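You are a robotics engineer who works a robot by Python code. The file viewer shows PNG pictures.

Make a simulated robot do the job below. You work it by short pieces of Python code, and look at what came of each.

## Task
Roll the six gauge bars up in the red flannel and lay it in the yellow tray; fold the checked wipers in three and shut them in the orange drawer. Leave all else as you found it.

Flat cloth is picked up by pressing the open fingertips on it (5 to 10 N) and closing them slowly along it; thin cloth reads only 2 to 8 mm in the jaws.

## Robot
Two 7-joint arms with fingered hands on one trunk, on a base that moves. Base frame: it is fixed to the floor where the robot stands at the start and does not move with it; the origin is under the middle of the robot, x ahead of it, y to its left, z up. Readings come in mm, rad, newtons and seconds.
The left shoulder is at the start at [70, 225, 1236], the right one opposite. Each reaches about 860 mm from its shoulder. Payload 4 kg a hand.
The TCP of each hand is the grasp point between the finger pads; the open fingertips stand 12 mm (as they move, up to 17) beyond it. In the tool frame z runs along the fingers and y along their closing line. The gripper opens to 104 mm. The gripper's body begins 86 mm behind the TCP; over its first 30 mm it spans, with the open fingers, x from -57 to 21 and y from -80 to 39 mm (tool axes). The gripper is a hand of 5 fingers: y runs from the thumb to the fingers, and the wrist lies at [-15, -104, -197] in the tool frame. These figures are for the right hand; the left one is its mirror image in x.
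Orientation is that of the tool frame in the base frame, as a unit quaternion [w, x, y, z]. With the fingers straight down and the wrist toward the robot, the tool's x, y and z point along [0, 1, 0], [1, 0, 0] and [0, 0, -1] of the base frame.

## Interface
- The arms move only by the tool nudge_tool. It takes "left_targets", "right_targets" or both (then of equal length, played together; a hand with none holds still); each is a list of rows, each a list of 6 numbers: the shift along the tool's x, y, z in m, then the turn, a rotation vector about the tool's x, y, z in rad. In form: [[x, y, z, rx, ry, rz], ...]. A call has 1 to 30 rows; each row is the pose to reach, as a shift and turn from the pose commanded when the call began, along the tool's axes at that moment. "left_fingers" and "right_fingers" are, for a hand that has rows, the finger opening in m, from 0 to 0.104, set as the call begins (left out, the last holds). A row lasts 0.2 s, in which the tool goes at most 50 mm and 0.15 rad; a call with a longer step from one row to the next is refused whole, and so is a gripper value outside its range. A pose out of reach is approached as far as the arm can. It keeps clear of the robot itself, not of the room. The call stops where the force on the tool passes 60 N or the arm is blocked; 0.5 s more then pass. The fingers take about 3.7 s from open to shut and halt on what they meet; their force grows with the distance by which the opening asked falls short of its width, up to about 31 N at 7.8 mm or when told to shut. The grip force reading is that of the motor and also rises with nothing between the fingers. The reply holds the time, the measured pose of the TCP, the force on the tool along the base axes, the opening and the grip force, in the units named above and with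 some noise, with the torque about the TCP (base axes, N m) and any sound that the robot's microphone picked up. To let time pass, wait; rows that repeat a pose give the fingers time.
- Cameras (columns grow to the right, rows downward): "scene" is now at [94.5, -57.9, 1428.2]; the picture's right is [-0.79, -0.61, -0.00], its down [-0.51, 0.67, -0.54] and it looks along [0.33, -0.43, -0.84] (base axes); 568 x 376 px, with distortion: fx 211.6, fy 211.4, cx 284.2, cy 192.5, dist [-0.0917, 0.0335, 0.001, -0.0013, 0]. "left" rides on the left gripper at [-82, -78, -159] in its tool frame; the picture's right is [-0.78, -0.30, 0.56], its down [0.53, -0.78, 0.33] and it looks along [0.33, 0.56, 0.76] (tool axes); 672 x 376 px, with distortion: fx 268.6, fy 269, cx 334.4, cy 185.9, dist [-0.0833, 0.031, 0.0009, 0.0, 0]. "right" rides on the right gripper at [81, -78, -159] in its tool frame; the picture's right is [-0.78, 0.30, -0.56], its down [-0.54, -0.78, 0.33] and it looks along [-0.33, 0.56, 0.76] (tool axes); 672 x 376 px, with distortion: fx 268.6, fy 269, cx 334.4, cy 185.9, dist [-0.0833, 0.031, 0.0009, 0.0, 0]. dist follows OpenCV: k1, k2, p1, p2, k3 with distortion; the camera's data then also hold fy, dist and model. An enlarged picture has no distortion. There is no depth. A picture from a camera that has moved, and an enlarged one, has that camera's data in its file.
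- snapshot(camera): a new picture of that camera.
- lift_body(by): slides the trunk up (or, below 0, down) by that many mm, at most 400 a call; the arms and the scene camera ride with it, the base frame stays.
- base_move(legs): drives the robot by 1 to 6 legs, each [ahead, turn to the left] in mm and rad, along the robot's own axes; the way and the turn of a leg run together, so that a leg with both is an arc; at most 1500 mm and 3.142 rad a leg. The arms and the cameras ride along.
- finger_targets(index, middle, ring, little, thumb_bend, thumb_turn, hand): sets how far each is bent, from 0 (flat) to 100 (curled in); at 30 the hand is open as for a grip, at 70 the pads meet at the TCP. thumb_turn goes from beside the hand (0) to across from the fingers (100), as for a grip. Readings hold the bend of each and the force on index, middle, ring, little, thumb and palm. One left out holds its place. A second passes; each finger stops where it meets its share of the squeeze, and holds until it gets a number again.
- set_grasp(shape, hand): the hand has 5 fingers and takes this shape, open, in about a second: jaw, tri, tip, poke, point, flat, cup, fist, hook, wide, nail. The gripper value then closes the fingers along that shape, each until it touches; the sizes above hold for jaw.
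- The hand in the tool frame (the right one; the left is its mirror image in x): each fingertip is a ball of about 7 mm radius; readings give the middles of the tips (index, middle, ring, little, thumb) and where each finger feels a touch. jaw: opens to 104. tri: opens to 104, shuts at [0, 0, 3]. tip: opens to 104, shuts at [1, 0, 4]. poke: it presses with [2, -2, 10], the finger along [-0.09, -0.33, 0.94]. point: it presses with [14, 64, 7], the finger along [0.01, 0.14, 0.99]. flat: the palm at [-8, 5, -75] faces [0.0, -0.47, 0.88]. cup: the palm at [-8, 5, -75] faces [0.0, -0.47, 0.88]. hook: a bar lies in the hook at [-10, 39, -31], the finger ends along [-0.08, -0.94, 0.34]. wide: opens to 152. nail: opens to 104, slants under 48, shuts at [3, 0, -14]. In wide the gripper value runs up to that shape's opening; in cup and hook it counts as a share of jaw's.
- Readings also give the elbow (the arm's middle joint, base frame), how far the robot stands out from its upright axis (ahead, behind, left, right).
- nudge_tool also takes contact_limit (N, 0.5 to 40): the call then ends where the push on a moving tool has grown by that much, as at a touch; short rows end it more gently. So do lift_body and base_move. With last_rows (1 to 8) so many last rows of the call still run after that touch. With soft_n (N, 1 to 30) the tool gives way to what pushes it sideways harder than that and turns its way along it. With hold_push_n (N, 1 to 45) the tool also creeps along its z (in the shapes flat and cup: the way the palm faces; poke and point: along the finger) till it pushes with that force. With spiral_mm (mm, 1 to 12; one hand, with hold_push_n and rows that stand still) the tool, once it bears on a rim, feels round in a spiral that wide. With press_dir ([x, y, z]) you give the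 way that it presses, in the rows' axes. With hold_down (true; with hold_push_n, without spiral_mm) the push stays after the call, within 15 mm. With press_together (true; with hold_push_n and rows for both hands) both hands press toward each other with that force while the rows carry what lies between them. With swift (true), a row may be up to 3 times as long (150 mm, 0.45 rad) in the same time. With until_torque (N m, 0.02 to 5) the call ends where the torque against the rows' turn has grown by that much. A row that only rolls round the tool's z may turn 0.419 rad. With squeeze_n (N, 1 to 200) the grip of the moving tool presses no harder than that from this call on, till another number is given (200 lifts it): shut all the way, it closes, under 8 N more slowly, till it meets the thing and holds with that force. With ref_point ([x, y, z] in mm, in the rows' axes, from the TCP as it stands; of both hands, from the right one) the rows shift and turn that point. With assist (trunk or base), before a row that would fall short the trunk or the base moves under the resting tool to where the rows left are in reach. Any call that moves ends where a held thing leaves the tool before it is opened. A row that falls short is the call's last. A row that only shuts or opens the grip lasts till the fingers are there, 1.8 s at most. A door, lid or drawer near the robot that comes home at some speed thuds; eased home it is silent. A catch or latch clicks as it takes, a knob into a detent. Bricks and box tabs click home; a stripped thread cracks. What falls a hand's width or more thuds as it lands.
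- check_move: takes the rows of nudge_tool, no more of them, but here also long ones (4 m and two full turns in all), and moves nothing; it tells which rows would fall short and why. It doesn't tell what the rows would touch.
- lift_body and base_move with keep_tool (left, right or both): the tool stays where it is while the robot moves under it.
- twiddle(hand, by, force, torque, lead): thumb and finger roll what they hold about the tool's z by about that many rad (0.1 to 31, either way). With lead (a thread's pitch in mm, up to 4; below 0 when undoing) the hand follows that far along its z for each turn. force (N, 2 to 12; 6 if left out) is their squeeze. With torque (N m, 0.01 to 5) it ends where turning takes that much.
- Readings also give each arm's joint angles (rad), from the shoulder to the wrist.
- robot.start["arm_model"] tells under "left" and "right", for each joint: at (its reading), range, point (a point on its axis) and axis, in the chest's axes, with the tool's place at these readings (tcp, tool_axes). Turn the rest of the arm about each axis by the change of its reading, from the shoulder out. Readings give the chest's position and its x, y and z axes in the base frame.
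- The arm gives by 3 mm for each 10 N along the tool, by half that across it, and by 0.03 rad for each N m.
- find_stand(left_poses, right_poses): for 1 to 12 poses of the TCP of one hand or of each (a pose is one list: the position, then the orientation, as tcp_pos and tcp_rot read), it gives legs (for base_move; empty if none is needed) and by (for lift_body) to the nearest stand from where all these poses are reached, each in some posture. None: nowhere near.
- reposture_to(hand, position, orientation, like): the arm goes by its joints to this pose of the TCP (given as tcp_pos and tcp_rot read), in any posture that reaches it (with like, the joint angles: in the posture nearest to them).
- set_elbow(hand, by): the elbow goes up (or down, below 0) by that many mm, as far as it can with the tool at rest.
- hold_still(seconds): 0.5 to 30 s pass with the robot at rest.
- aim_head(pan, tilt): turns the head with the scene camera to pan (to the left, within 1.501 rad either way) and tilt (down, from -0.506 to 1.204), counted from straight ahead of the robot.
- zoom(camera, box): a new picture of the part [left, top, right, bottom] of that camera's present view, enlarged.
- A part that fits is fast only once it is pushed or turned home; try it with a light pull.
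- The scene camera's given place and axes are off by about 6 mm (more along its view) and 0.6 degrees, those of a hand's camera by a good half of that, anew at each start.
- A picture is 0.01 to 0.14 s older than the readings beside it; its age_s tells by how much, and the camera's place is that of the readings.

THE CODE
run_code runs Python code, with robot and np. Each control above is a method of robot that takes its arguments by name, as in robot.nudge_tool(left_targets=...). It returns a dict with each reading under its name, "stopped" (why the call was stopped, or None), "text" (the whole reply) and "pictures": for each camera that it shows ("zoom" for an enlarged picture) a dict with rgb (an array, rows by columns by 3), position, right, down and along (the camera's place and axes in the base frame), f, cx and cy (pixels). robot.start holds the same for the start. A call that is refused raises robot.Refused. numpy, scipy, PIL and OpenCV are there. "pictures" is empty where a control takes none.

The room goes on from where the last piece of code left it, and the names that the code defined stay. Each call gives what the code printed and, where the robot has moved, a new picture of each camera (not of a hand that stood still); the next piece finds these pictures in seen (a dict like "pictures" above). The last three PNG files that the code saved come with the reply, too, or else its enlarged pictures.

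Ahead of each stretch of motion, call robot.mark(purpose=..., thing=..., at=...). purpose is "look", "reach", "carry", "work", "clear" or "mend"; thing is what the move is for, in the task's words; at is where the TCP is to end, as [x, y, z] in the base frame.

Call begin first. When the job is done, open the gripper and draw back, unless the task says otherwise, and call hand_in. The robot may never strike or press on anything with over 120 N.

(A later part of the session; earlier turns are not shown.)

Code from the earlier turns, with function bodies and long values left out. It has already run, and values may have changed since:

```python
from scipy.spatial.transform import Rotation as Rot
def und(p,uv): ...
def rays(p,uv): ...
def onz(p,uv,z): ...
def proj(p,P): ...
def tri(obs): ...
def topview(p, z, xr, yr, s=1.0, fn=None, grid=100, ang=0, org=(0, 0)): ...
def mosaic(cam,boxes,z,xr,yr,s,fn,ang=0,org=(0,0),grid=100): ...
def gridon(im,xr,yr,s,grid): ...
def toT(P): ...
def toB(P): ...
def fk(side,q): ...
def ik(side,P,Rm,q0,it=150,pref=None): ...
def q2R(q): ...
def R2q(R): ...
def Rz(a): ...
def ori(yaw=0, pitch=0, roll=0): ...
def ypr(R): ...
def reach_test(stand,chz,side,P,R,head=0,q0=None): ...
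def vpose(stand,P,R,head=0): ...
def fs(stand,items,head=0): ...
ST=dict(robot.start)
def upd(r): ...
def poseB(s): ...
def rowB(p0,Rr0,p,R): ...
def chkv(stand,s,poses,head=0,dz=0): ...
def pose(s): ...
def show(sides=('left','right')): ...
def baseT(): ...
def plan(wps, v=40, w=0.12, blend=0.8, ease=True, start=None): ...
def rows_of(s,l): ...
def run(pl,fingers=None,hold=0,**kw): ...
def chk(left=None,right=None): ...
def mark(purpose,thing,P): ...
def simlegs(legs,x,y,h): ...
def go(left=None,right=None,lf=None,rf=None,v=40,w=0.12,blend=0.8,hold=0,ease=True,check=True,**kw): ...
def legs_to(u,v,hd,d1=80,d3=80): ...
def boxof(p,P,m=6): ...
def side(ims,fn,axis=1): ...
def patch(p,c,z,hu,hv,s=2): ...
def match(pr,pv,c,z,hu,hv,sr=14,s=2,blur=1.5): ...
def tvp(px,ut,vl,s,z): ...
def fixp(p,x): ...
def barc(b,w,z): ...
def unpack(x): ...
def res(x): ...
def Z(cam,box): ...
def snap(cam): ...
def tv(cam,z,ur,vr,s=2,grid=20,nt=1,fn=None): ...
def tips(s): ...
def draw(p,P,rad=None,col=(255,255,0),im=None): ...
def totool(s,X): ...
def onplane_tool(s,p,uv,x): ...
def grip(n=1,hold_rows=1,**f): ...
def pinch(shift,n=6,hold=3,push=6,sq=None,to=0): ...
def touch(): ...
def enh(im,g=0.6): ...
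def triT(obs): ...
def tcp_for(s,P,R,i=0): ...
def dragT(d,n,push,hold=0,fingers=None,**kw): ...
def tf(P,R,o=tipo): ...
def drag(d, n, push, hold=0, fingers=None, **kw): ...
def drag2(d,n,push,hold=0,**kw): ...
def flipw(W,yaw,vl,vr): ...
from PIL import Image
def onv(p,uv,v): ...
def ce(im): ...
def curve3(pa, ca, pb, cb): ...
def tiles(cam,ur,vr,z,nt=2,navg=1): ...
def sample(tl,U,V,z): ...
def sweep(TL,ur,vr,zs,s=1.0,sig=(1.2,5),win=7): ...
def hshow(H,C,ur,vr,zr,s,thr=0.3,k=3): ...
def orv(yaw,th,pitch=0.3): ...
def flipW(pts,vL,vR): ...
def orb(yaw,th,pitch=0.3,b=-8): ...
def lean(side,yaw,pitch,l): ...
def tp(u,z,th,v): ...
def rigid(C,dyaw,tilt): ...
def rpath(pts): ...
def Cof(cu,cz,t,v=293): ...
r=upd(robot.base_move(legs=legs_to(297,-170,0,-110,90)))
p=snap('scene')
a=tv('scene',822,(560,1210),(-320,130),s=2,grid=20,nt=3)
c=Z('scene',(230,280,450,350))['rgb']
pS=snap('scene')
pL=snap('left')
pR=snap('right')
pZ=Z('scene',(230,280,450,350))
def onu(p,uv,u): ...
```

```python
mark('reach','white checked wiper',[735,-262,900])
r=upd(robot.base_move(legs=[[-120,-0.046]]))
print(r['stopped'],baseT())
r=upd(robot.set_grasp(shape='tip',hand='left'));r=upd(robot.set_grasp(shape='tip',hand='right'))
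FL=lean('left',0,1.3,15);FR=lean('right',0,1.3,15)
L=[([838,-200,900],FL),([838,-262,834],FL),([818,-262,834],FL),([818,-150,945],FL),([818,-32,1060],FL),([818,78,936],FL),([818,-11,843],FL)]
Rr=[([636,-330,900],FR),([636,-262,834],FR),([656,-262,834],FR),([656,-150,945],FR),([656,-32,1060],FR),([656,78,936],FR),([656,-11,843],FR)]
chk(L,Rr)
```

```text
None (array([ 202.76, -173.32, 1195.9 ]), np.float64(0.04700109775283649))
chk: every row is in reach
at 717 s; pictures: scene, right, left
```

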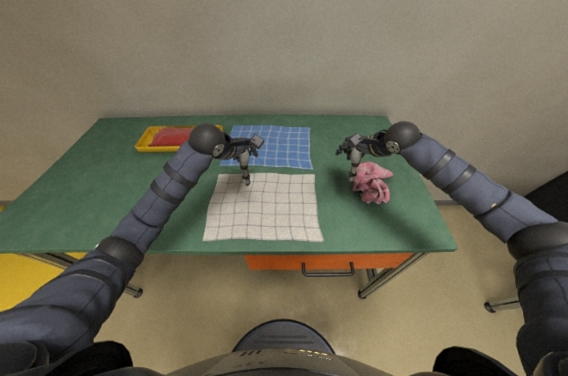

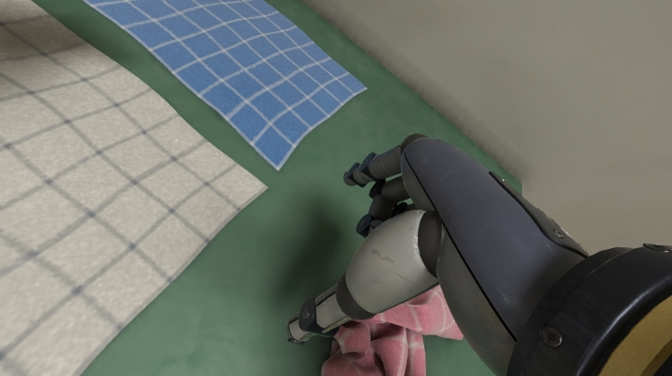

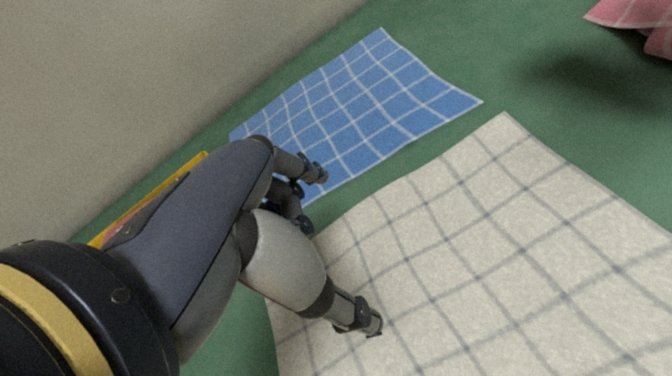

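```python
mark('reach','white checked wiper',[737,-261,834])
L=[([835,-200,905],FL),([839,-258,865],FL),([839,-260,836],FL)]
Rr=[([680,-320,915],FR),([635,-264,865],FR),([635,-261,836],FR)]
r=go(L,Rr,lf=32,rf=32,v=[35,25,10],blend=0.6)
r=grip(n=3,left=32,right=32,hold_push_n=6)
show(['left','right']);print(tips('left').round(1)[[0,4]],tips('right').round(1)[[0,4]])
a=ce(Z('left',(230,130,470,330))['rgb']);b=ce(Z('right',(200,130,440,330))['rgb'])
side([a,b],'/tmp/a.png',1)
```

```text
t 721.1 stopped None
left [ 838.9 -260.8  833.7] ypr [  0.    1.5 -15. ] open 30.8 grip 0.1 F [1.8 2.8 3.6] ff [0.0, 0.0, 0.1, 0.1, 0.0, 0.1] elb [519.  28. 978.] q [0.81, -0.02, -0.9, 1.2, 0.23, -1.13, 0.98]
right [ 634.4 -259.5  833.3] ypr [ 0.1  1.4 15.2] open 30.0 grip 0.0 F [-1.5 -0.4  8. ] ff [0.0, 0.0, 0.0, 0.0, 2.4, 0.1] elb [ 417. -615.  993.] q [0.58, 0.77, -1.15, 2.22, 0.26, -1.26, 1.4]
  > left joints allow a turn about the tool's z of: [1.571, -0.698]
  > right joints allow a turn about the tool's z of: [0.873, -1.047]
[[ 860.6 -263.3  830.5]
 [ 815.9 -261.5  829.5]] [[ 657.3 -258.9  830.3]
 [ 611.  -258.8  829.8]]
at 721 s; pictures: scene, right, left, a.png
```

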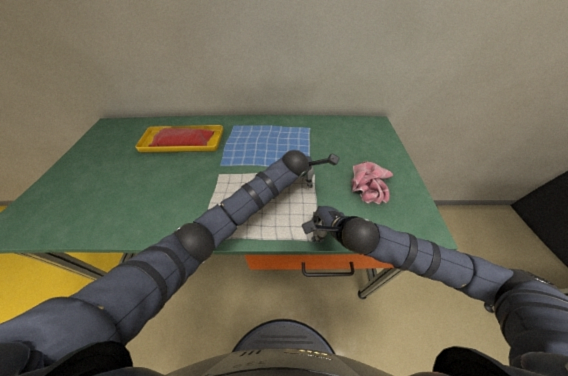

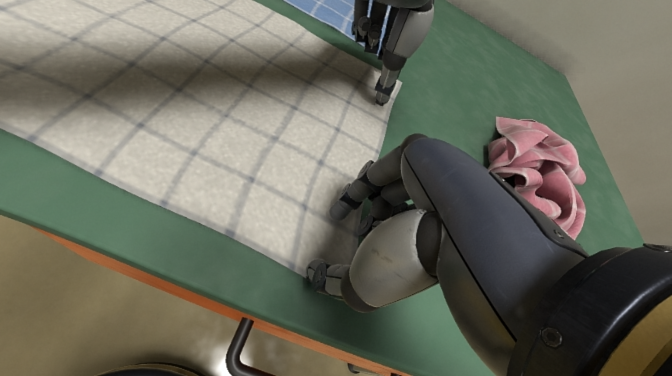

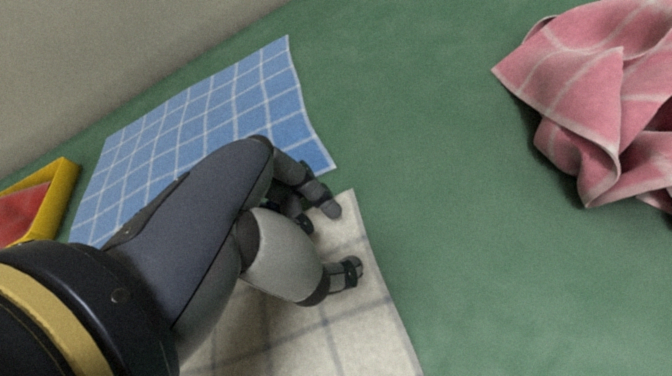

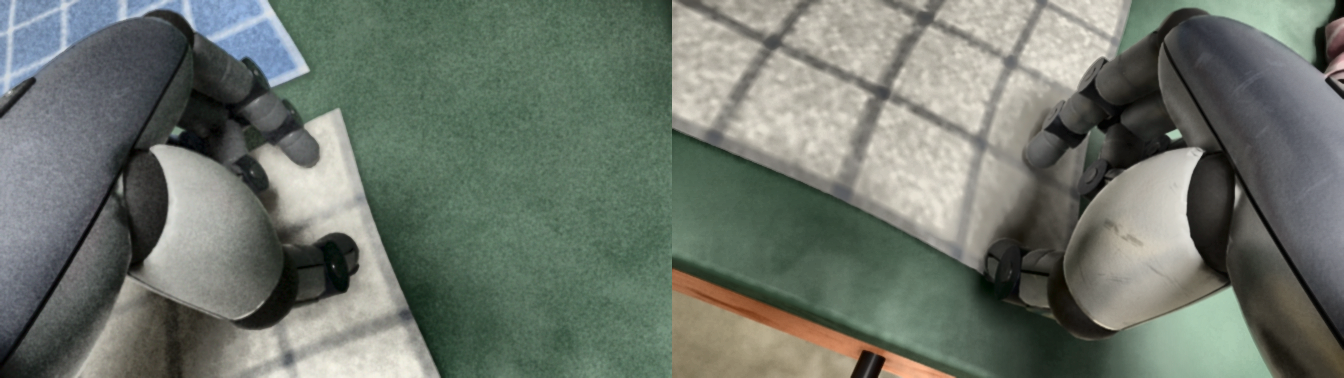

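```python
r=pinch({'left':-14,'right':14},n=6,hold=3,push=6,sq=10)
show(['left','right'])
mark('work','white checked wiper',[737,-11,843])
pl0,_=pose('left');pr0,_=pose('right')
r=go([([pl0[0]-4,-240,868],FL)],[([pr0[0]+4,-240,868],FR)],v=12)
show(['left','right'])
a=ce(Z('left',(230,130,470,330))['rgb']);b=ce(Z('right',(200,130,440,330))['rgb'])
side([a,b],'/tmp/a.png',1)
```

```text
t 723.4 stopped None
left [ 824.5 -262.6  833.8] ypr [ -0.    1.7 -15.3] open 0.0 grip 9.4 F [1.2 2.4 6.3] ff [0.0, 0.1, 0.1, 0.0, 0.1, 0.1] elb [512.  33. 970.] q [0.78, -0.01, -0.91, 1.26, 0.21, -1.16, 1.0]
right [ 648.6 -258.   833.3] ypr [ 0.1  1.5 15.4] open 0.0 grip 10.1 F [-2.9  0.8  4.9] ff [0.1, 0.1, 0.0, 0.2, 0.0, 0.0] elb [ 423. -612.  993.] q [0.61, 0.76, -1.14, 2.18, 0.29, -1.25, 1.38]
  > left joints allow a turn about the tool's z of: [1.745, -0.698]
  > right joints allow a turn about the tool's z of: [1.571, -1.047]
t 725.1 stopped None
left [ 821.2 -239.4  863.5] ypr [ -0.    1.  -14.9] open 0.0 grip 3.1 F [ 1.1 -0.1  0.6] ff [0.1, 0.0, 0.0, 0.0, 0.0, 0.0] elb [515.  53. 973.] q [0.79, 0.05, -0.87, 1.39, 0.26, -1.27, 0.98]
right [ 653.1 -240.5  863.4] ypr [ 0.1  1.2 14.7] open 0.0 grip 2.8 F [-1.4  0.4 -1.4] ff [0.0, 0.0, 0.0, 0.0, 0.1, 0.0] elb [ 444. -594.  993.] q [0.67, 0.69, -1.12, 2.21, 0.34, -1.38, 1.36]
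  > left joints allow a turn about the tool's z of: [1.92, -0.873]
  > right joints allow a turn about the tool's z of: [1.571, -1.047]
at 725 s; pictures: scene, right, left, a.png
```

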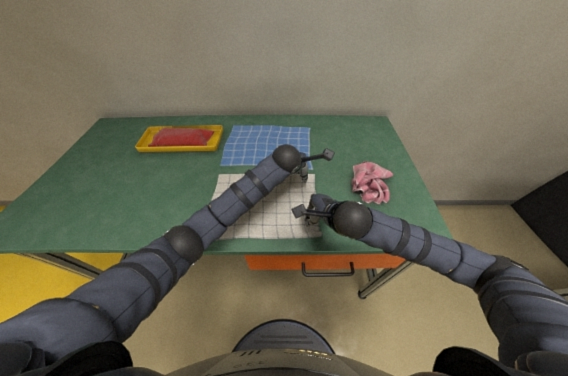

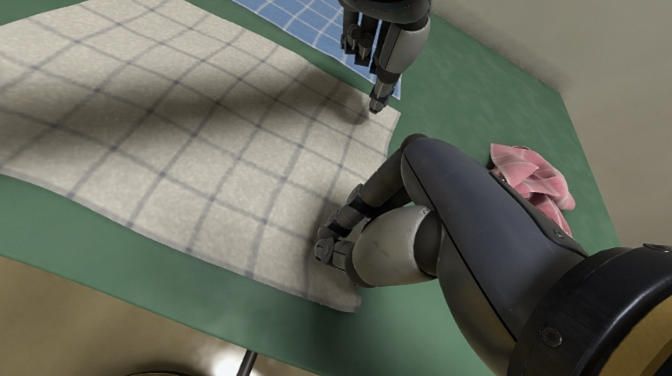

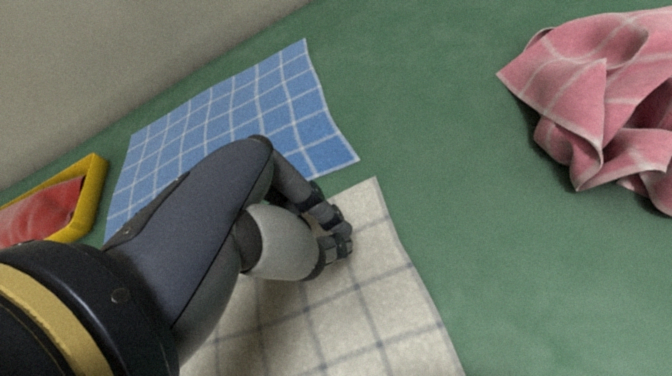

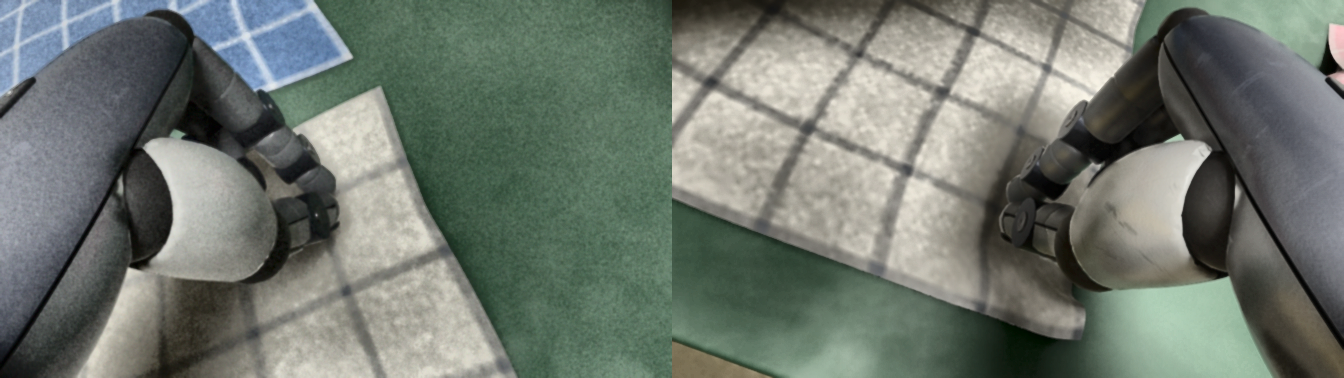

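```python
mark('mend','white checked wiper',[737,-261,834])
FL=lean('left',0,0.8,6);FR=lean('right',0,0.8,6)
r=go([([828,-256,852],FL),([828,-258,836],FL)],[([646,-257,852],FR),([646,-259,836],FR)],lf=50,rf=50,v=[5,5],blend=0.4,hold=2)
r=grip(n=4,left=50,right=50,hold_push_n=8)
show(['left','right']);print(tips('left').round(1)[[0,4]],tips('right').round(1)[[0,4]])
a={}
for s,d in(('left',-9),('right',9)):
    a[s+'_targets']=[[0,d/1000*min(1,(i+1)/4),0,0,0,0] for i in range(6)];a[s+'_fingers']=0.026
r=upd(robot.nudge_tool(**a,hold_push_n=8,hold_down=True,squeeze_n=7))
show(['left','right']);print(tips('left').round(1)[[0,4]],tips('right').round(1)[[0,4]])
a=ce(Z('left',(260,160,440,300))['rgb']);b=ce(Z('right',(230,160,410,300))['rgb'])
side([a,b],'/tmp/a.png',1)
```

```text
t 729.1 stopped None
left [ 827.3 -258.1  832.9] ypr [ 0.   0.7 -5.9] open 49.5 grip 0.0 F [1.  2.2 5.8] ff [0.1, 0.0, 0.1, 0.1, 0.0, 0.1] elb [ 539.   27. 1002.] q [0.92, -0.02, -1.09, 1.18, 0.27, -1.26, 1.07]
right [ 646.4 -257.9  832.1] ypr [-0.2  0.8  6.2] open 50.7 grip 0.1 F [-1.9 -1.7  8.9] ff [0.0, 0.0, 0.0, 0.0, 6.5, 0.0] elb [ 444. -587.  986.] q [0.66, 0.66, -1.19, 2.17, 0.26, -1.46, 1.33]
  > left joints allow a turn about the tool's z of: [1.571, -0.698]
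  > right joints allow a turn about the tool's z of: [0.698, -2.618]
[[ 859.5 -258.5  829.3]
 [ 795.6 -257.5  829.2]] [[ 678.8 -257.9  829.1]
 [ 612.4 -258.6  828.3]]
t 730.9 stopped None
left [ 818.3 -259.5  831.7] ypr [ 0.   0.9 -6. ] open 20.3 grip 2.2 F [-0.6  1.4  7.5] ff [0.1, 0.0, 0.1, 0.1, 0.1, 0.0] elb [535.  30. 997.] q [0.9, -0.01, -1.09, 1.22, 0.25, -1.28, 1.09]
right [ 653.7 -257.7  830.9] ypr [-0.2  0.8  6.2] open 19.9 grip 1.6 F [-1.8 -0.7  6.1] ff [0.0, 0.1, 0.1, 0.1, 5.7, 0.1] elb [ 447. -585.  986.] q [0.67, 0.66, -1.18, 2.14, 0.27, -1.45, 1.31]
  > left joints allow a turn about the tool's z of: [1.745, -0.698]
  > right joints allow a turn about the tool's z of: [0.698, -2.618]
[[ 829.1 -260.   829.6]
 [ 804.  -260.8  830.1]] [[ 663.7 -255.9  829.7]
 [ 637.7 -257.7  829.1]]
at 731 s; pictures: scene, right, left, a.png
```

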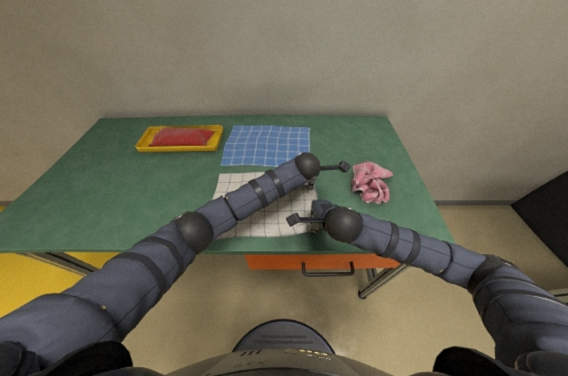

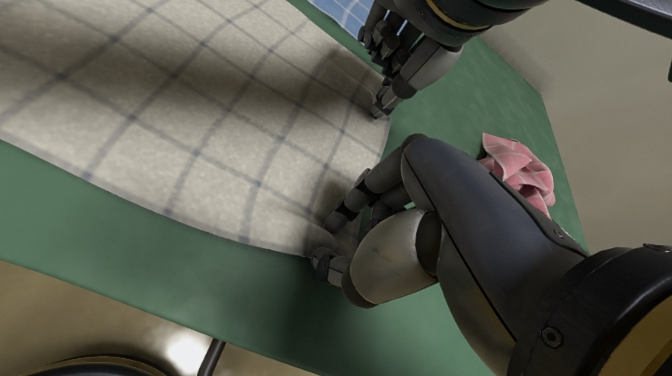

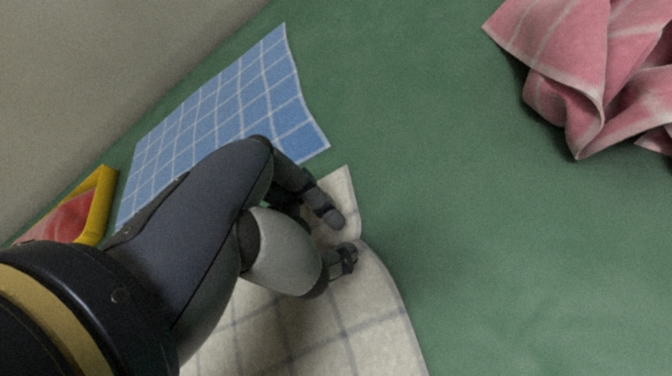

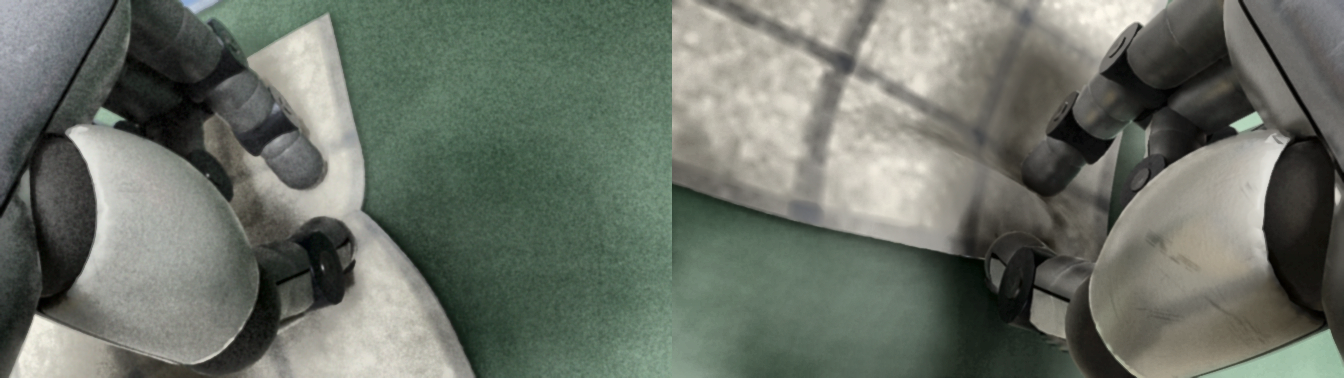

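```python
a={}
for s,d in(('left',0),('right',0)):
    a[s+'_targets']=[[0,0,0,0,0,0] for i in range(7)];a[s+'_fingers']=0.0
r=upd(robot.nudge_tool(**a,hold_push_n=8,hold_down=True,squeeze_n=6))
show(['left','right']);print(tips('left').round(1)[[0,4]],tips('right').round(1)[[0,4]]);print(ST.get('left_touch'),ST.get('right_touch'))
a=ce(Z('left',(260,160,440,300))['rgb']);b=ce(Z('right',(230,160,410,300))['rgb'])
c=ce(Z('right',(300,50,460,170))['rgb'])
side([a,b,c],'/tmp/a.png',0)
```

```text
t 733.1 stopped None
left [ 816.9 -260.2  831.9] ypr [ 0.   0.8 -6. ] open 9.0 grip 6.2 F [-3.3  1.2  8. ] ff [0.0, 0.1, 0.1, 0.1, 0.0, 0.1] elb [535.  30. 997.] q [0.9, -0.01, -1.09, 1.22, 0.26, -1.28, 1.08]
right [ 656.2 -258.3  830.7] ypr [-0.3  1.5  6.3] open 11.3 grip 6.0 F [ 2.2 -1.5  7.9] ff [0.0, 0.1, 0.1, 0.1, 0.2, 0.0] elb [ 446. -585.  986.] q [0.67, 0.66, -1.18, 2.14, 0.25, -1.44, 1.32]
  > left joints allow a turn about the tool's z of: [1.745, -0.698]
  > right joints allow a turn about the tool's z of: [0.698, -2.618]
[[ 821.  -262.9  829.9]
 [ 807.3 -260.4  829.2]] [[ 662.8 -256.   828.3]
 [ 644.7 -256.8  829.3]]
[[-7.8, 34.1, 4.4], [8.9, 35.2, 4.1], None, None, [1.2, -38.1, 0.9]] [None, None, None, None, [-5.2, -16.9, 9.8]]
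at 733 s; pictures: scene, right, left, a.png
```

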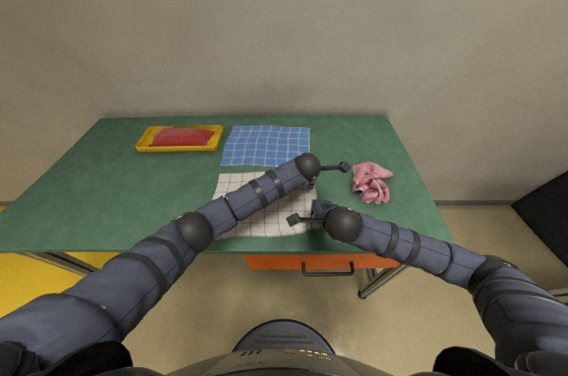

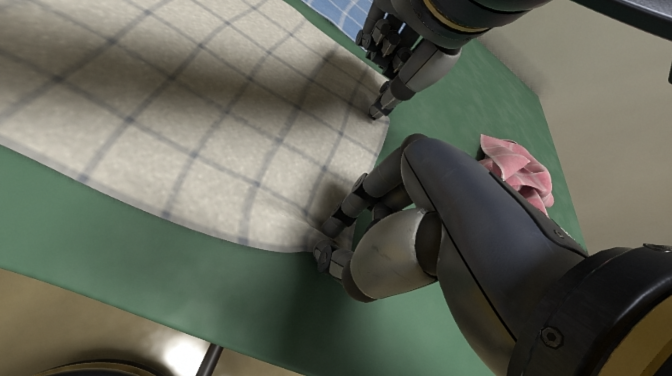

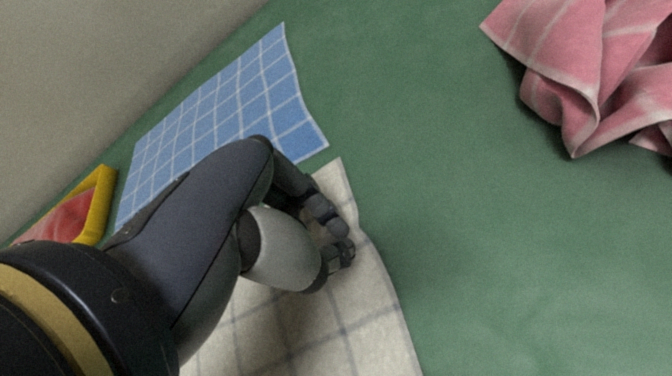

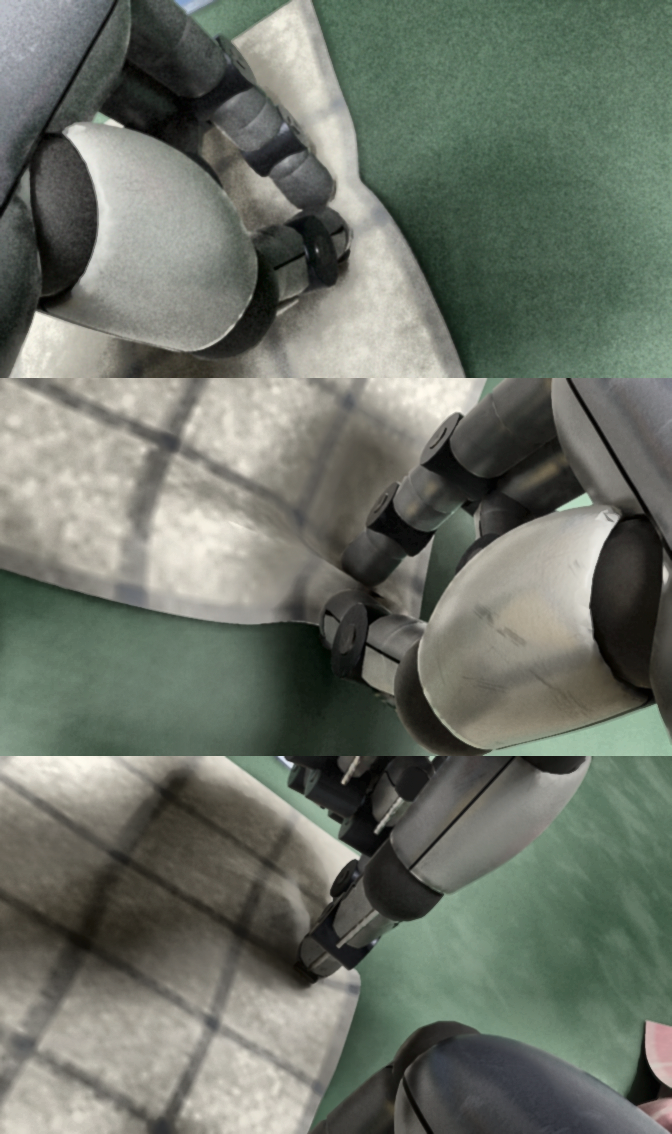

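```python
r=upd(robot.nudge_tool(right_targets=[[0,0,0,0,0,0]]*3,right_fingers=0.0,hold_push_n=5,squeeze_n=14))
show(['right']);print(tips('right').round(1)[[0,4]])
r=go([([822,-260,846],FL),([828,-262,856],FL)],[([657,-256,845],FR),([660,-246,868],FR)],lf=40,v=8)
show(['left','right'])
a=ce(Z('left',(230,130,470,330))['rgb']);b=ce(Z('right',(200,130,440,330))['rgb'])
side([a,b],'/tmp/a.png',1)
```

```text
t 734.2 stopped None
right [ 656.5 -259.8  831. ] ypr [-0.5  1.3  6.1] open 7.0 grip 14.1 F [ 3.3 -3.   6.1] ff [0.0, 0.0, 0.0, 0.0, 3.7, 0.0] elb [ 447. -586.  986.] q [0.67, 0.66, -1.18, 2.14, 0.26, -1.44, 1.32]
  > right joints allow a turn about the tool's z of: [0.698, -2.618]
[[ 661.8 -249.2  829.1]
 [ 647.  -254.3  829.9]]
t 736.1 stopped None
left [ 830.3 -260.1  851.4] ypr [ 0.1  0.7 -5.8] open 41.0 grip 0.2 F [ 1.8  0.2 -0.2] ff [0.1, 0.0, 0.0, 0.0, 0.0, 0.0] elb [ 543.   25. 1008.] q [0.94, -0.03, -1.07, 1.2, 0.28, -1.3, 1.06]
right [ 659.  -244.6  863.2] ypr [0.2 0.1 6.1] open 2.0 grip 6.3 F [ 0.3 -0.1 -1.2] ff [0.1, 0.0, 0.0, 0.1, 0.1, 0.0] elb [ 466. -571.  991.] q [0.73, 0.61, -1.15, 2.17, 0.34, -1.55, 1.29]
  > left joints allow a turn about the tool's z of: [1.745, -0.698]
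  > right joints allow a turn about the tool's z of: [0.524, -2.269]
at 736 s; pictures: scene, right, left, a.png
```

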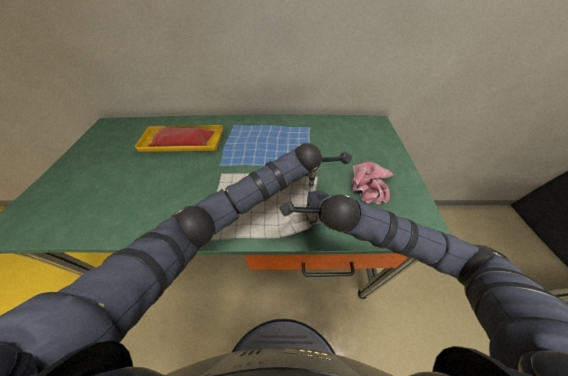

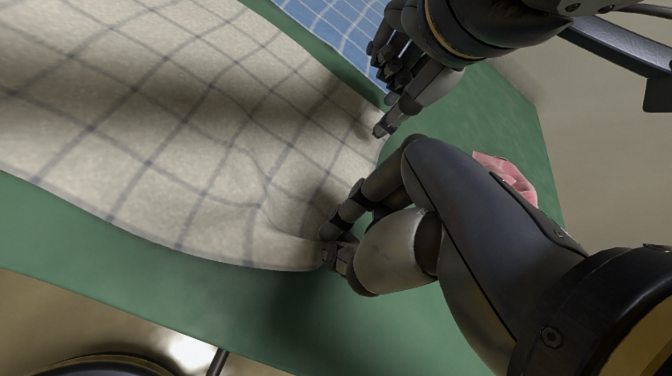

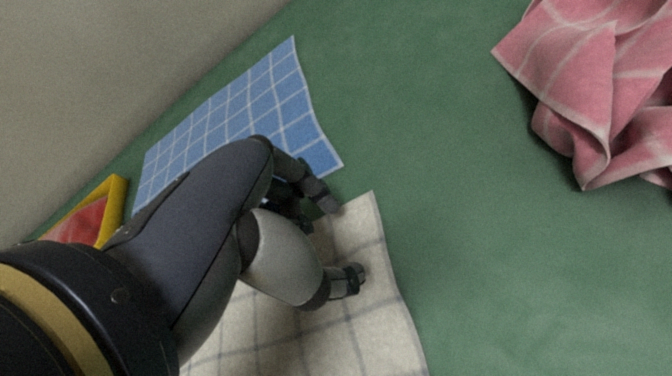

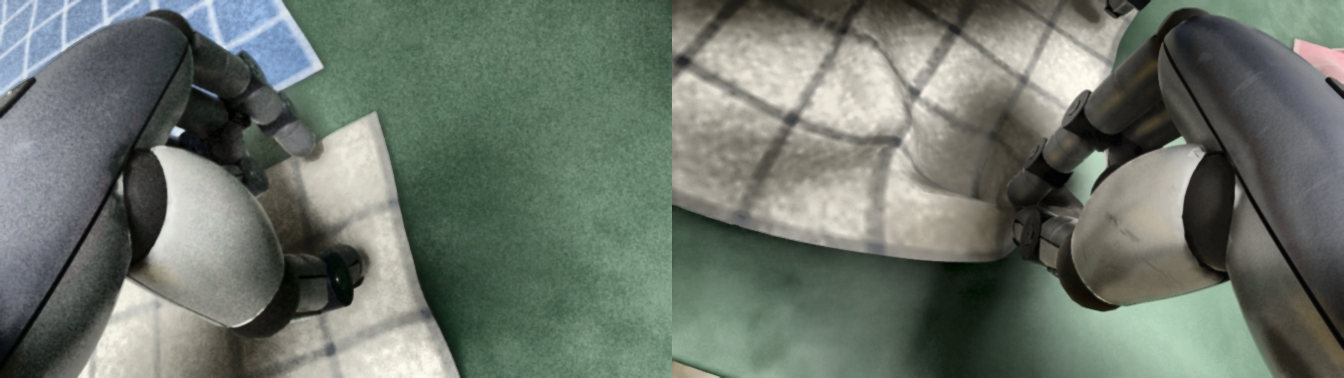

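```python
a=tv('left',823,(740,920),(-330,-170),s=4,grid=20,nt=2)
b=tv('right',823,(740,920),(-330,-170),s=4,grid=20,nt=2)
side([a,b],'/tmp/a.png',1)
pL=snap('left');pR=snap('right')
print(tips('left').round(0)[[0,4]])
Image.fromarray(ce(Z('right',(300,60,460,180))['rgb'])).save('/tmp/c.png')
```

```text
[[ 857. -259.  848.]
 [ 803. -261.  848.]]
at 742 s; pictures: a.png, c.png
```

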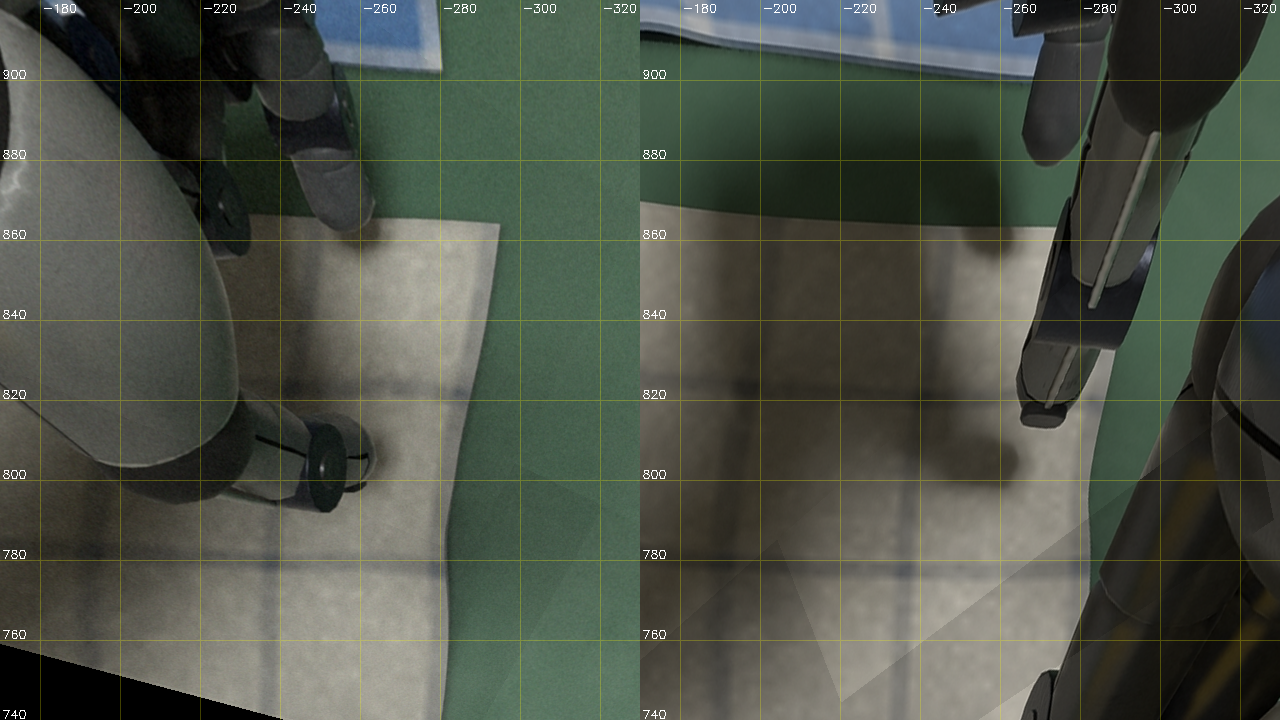

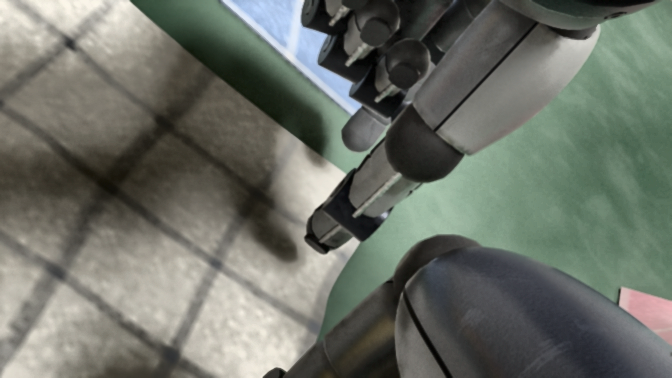

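```python
FL2=lean('left',-8,-2.2,6)
r=go([([828,-267,846],FL2),([828,-267,836.5],FL2)],None,v=6,blend=0.4)
r=grip(n=3,left=40,hold_push_n=7)
show(['left']);print(tips('left').round(1)[[0,4]],ST['left_wrist_torque'])
r=upd(robot.nudge_tool(left_targets=[[0,0,0,0,0,0]]*5,left_fingers=0.02,hold_push_n=7,hold_down=True,squeeze_n=7))
show(['left']);print(tips('left').round(1)[[0,4]],ST['left_wrist_torque'])
a=ce(Z('left',(260,160,440,300))['rgb']);c=ce(Z('right',(300,60,460,180))['rgb'])
side([a,c],'/tmp/a.png',1)
```

```text
t 747.0 stopped None
left [ 828.4 -267.6  833.7] ypr [-8.1 -2.  -6. ] open 40.6 grip 0.0 F [0.5 1.  5.2] ff [0.0, 0.0, 0.0, 0.0, 0.0, 0.1] elb [ 543.   23. 1009.] q [0.94, -0.04, -1.06, 1.13, 0.39, -1.2, 0.88]
  > left joints allow a turn about the tool's z of: [1.396, -0.698]
[[ 854.3 -270.7  829.3]
 [ 800.9 -264.4  831.9]] [0.01, -0.04, -0.08]
t 749.8 stopped None
left [ 826.7 -269.   833.5] ypr [-8.4 -2.  -6.1] open 17.9 grip 0.0 F [0.  0.7 7. ] ff [0.0, 0.0, 0.1, 0.0, 0.1, 0.0] elb [ 543.   23. 1008.] q [0.94, -0.04, -1.06, 1.13, 0.39, -1.2, 0.88]
  > left joints allow a turn about the tool's z of: [1.396, -0.698]
[[ 841.4 -271.7  828.2]
 [ 808.7 -266.3  830.9]] [0.08, 0.27, 0.13]
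at 750 s; pictures: scene, left, a.png
```

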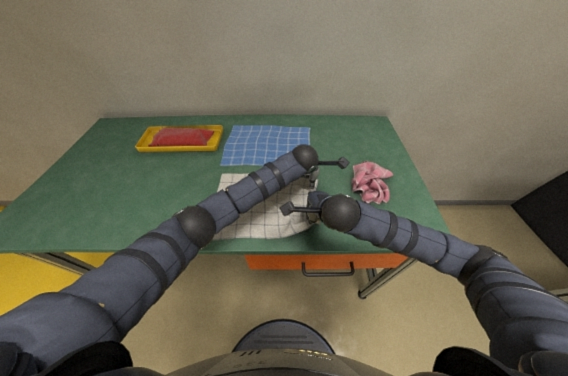

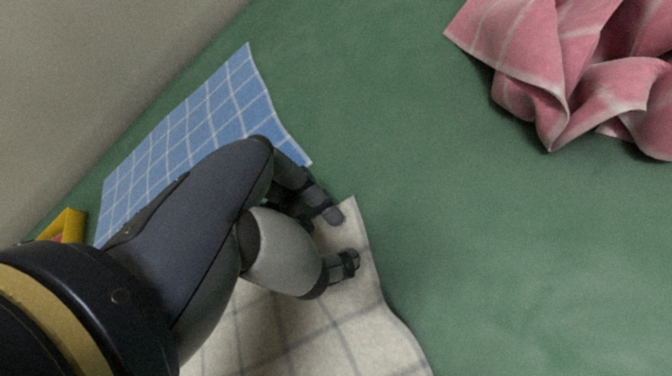

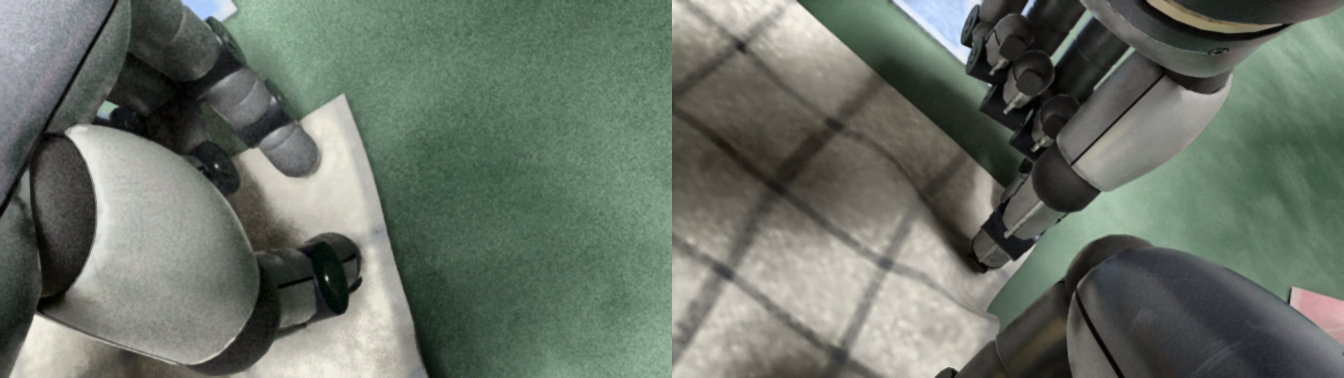

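```python
p,R=pose('left');Rn=lean('left',-8,0.2,6)
rv=Rot.from_matrix(R.T@Rn).as_rotvec()
r=upd(robot.nudge_tool(left_targets=[[0,0,0,*[float(x) for x in rv*min(1,(i+1)/2)]] for i in range(4)],hold_push_n=9,hold_down=True))
print(tips('left').round(1)[[0,4]],ST['left_wrist_torque'],ST['left_force'])
r=upd(robot.nudge_tool(left_targets=[[0,0,0,0,0,0]]*6,left_fingers=0.0,hold_push_n=9,hold_down=True,squeeze_n=12))
show(['left']);print(tips('left').round(1)[[0,4]],ST['left_wrist_torque'])
a=ce(Z('left',(260,160,440,300))['rgb']);c=ce(Z('right',(300,60,460,180))['rgb'])
side([a,c],'/tmp/a.png',1)
```

```text
[[ 846.7 -271.7  828.7]
 [ 809.7 -266.5  830.1]] [0.05, 0.02, 0.04] [0.6, 1.3, 7.4]
t 754.9 stopped None
left [ 827.7 -269.3  832.7] ypr [-7.7  0.1 -5.9] open 0.0 grip 12.1 F [-0.5 -0.6  8.8] ff [0.0, 0.1, 0.0, 0.0, 0.1, 0.0] elb [ 539.   25. 1004.] q [0.92, -0.03, -1.07, 1.15, 0.34, -1.19, 0.92]
  > left joints allow a turn about the tool's z of: [1.396, -0.698]
[[ 831.4 -272.3  828.6]
 [ 823.1 -268.8  829.3]] [0.19, -0.09, 0.18]
at 755 s; pictures: scene, left, a.png
```

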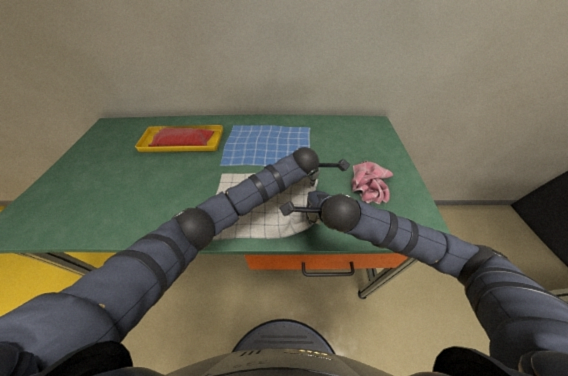

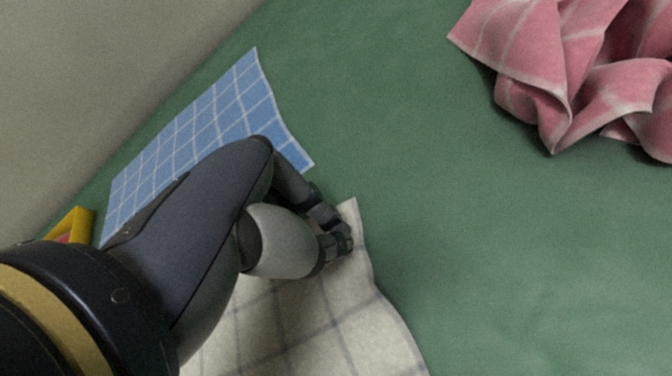

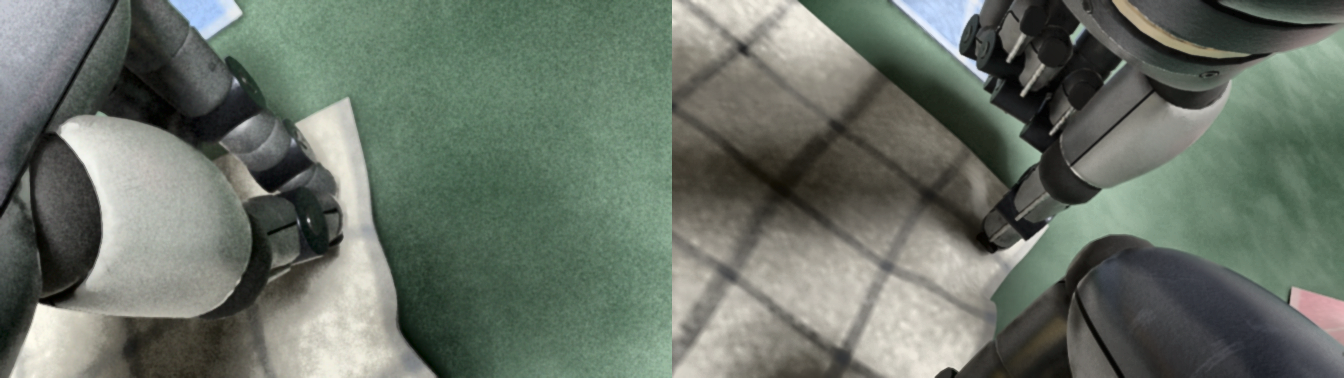

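```python
mark('mend','white checked wiper',[790,-290,850])
SL=orb(-70,-8,-15,0)
r=go([([828,-269,860],None),([812,-300,885],SL)],[([660,-250,880],None),([655,-268,915],FR)],lf=40,v=[12,16],w=0.14)
show(['left','right']);print(tips('left').round(1)[[0,4]])
a=ce(Z('left',(200,100,560,376))['rgb']);c=ce(Z('right',(200,60,520,300))['rgb'])
side([a,c],'/tmp/a.png',1)
c=ce(Z('scene',(255,160,375,245))['rgb']);Image.fromarray(c).resize((1136,754)).save('/tmp/c.png')
```

```text
t 757.8 stopped None
left [ 812.2 -298.7  879.2] ypr [-68.5 -12.1   7.3] open 40.2 grip 0.1 F [ 1.1 -1.5 -0.9] ff [0.0, 0.0, 0.0, 0.0, 0.0, 0.1] elb [ 587.   -3. 1114.] q [1.31, -0.11, -1.43, 0.87, 1.26, -1.08, -0.29]
right [ 655.4 -267.5  914.5] ypr [0.2 0.7 6. ] open 2.3 grip 6.6 F [-0.9 -0.9 -1.6] ff [0.0, 0.1, 0.1, 0.0, 0.0, 0.0] elb [ 470. -589. 1012.] q [0.79, 0.67, -1.06, 2.28, 0.46, -1.64, 1.26]
  > left joints allow a turn about the tool's z of: [0.349, -1.396]
  > right joints allow a turn about the tool's z of: [1.396, -2.443]
[[ 821.  -322.4  869.2]
 [ 801.8 -271.6  882. ]]
at 758 s; pictures: scene, right, left, a.png, c.png
```

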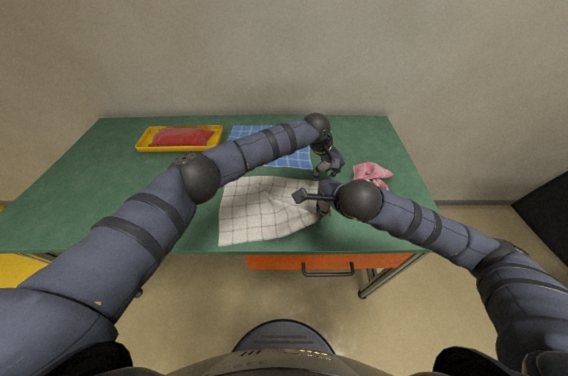

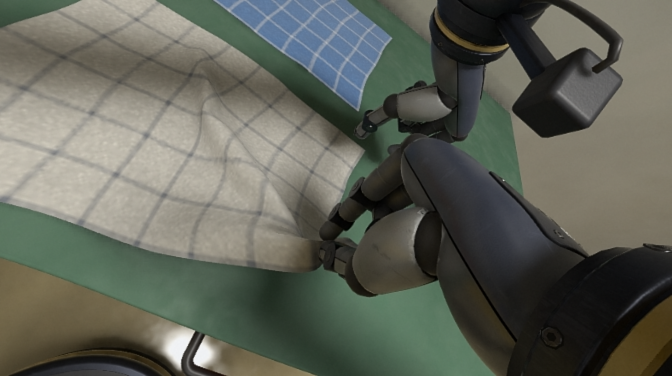

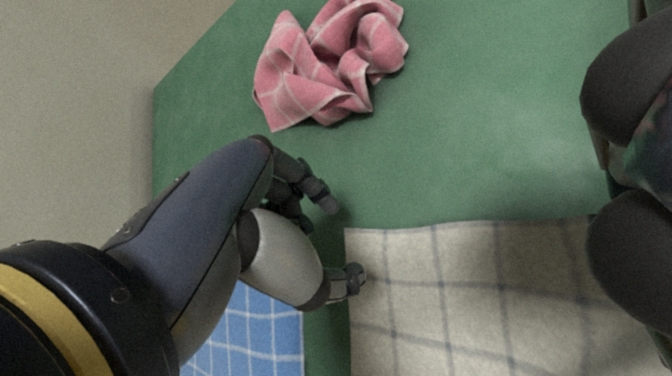

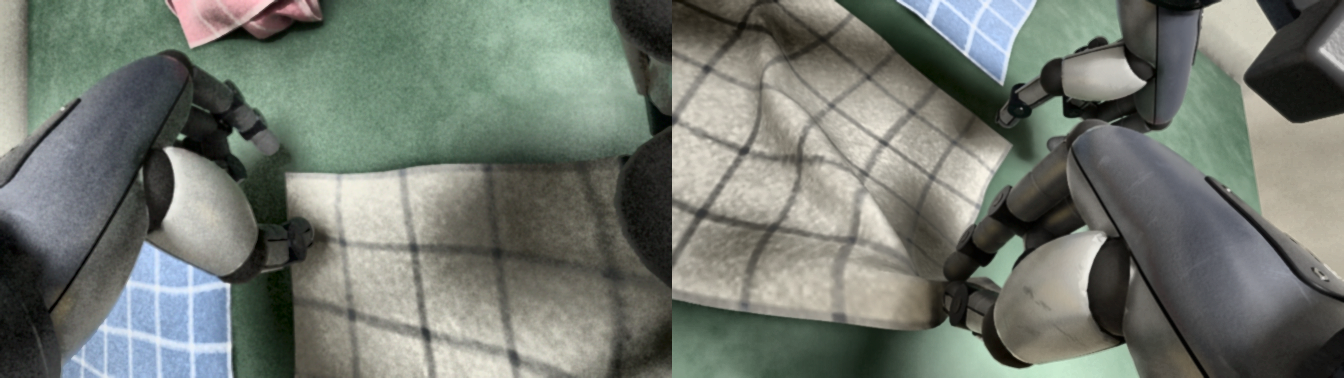

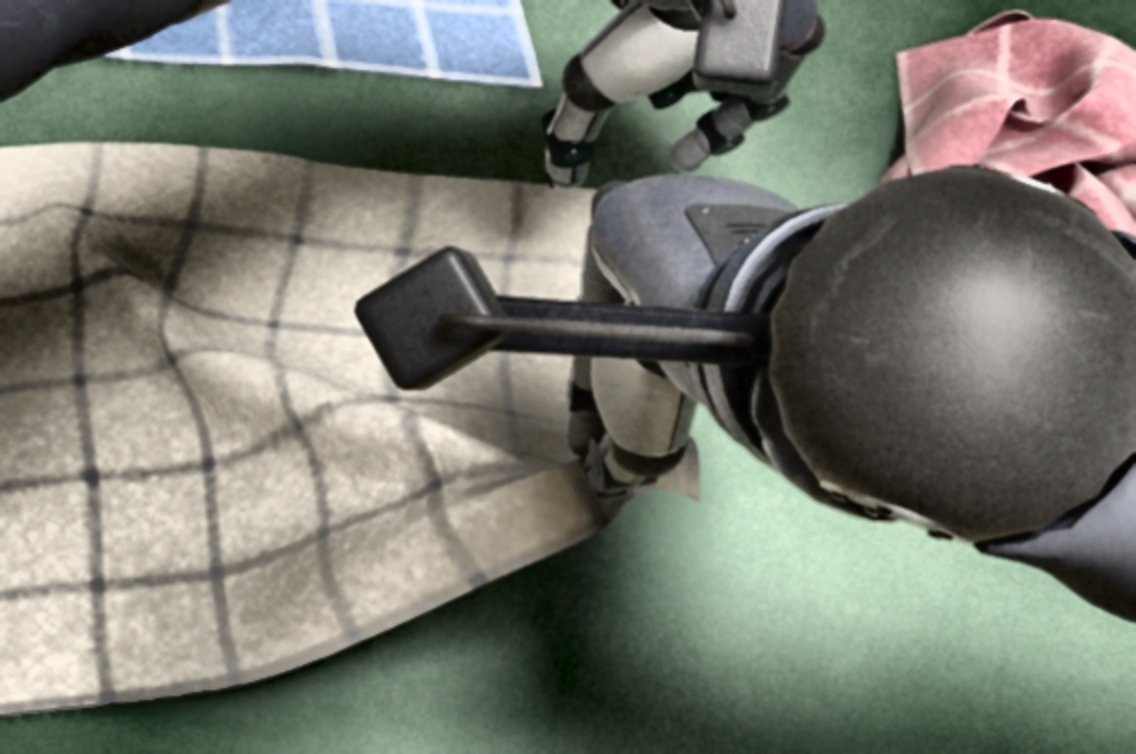

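```python
pL=Z('left',(300,170,560,320));pR=Z('right',(290,120,410,230))
side([ce(pL['rgb']),ce(pR['rgb'])],'/tmp/a.png',1)
```

```text
at 758 s; pictures: a.png
```

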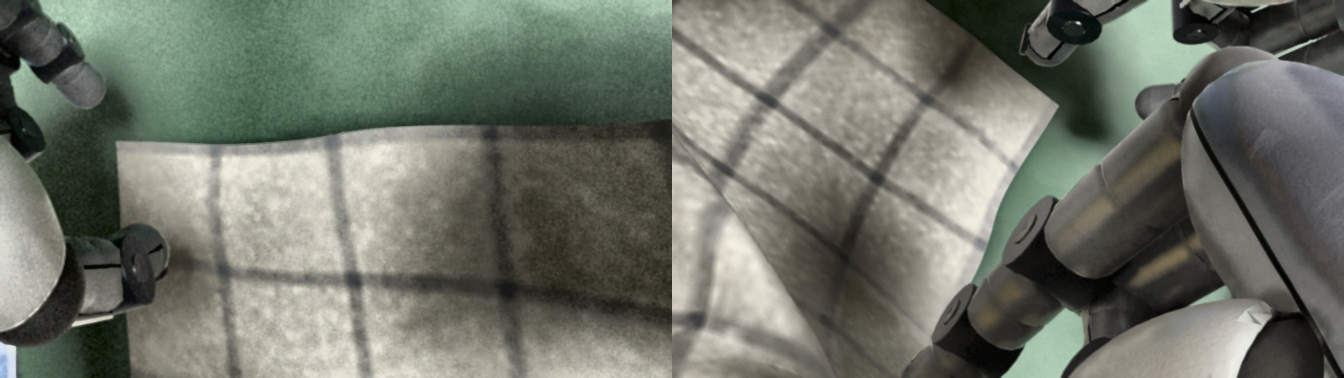

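```python
for n,a,b in[('corner',(117,141),(387,105)),('l1',(215,144),(346,170)),('l2',(333,135),(315,248)),('x11',(221,271),(257,101)),('x21',(353,279),(206,180)),('x31',(509,289),(174,262))]:
    print(n,triT([(pL,a),(pR,b)]))
```

```text
corner (array([ 834.7, -306.7,  826.8]), array([0.4, 0.4]))
l1 (array([ 794.6, -299.5,  825.3]), array([0.6, 0.6]))
l2 (array([ 752.2, -296.2,  829.8]), array([0.8, 0.8]))
x11 (array([ 800.9, -256.5,  824.6]), array([1.3, 1.3]))
x21 (array([ 757.4, -251.8,  823.8]), array([0.9, 0.9]))
x31 (array([ 714.8, -250.6,  836.9]), array([1.3, 1.3]))
at 758 s; pictures: none, as the robot has not moved
```

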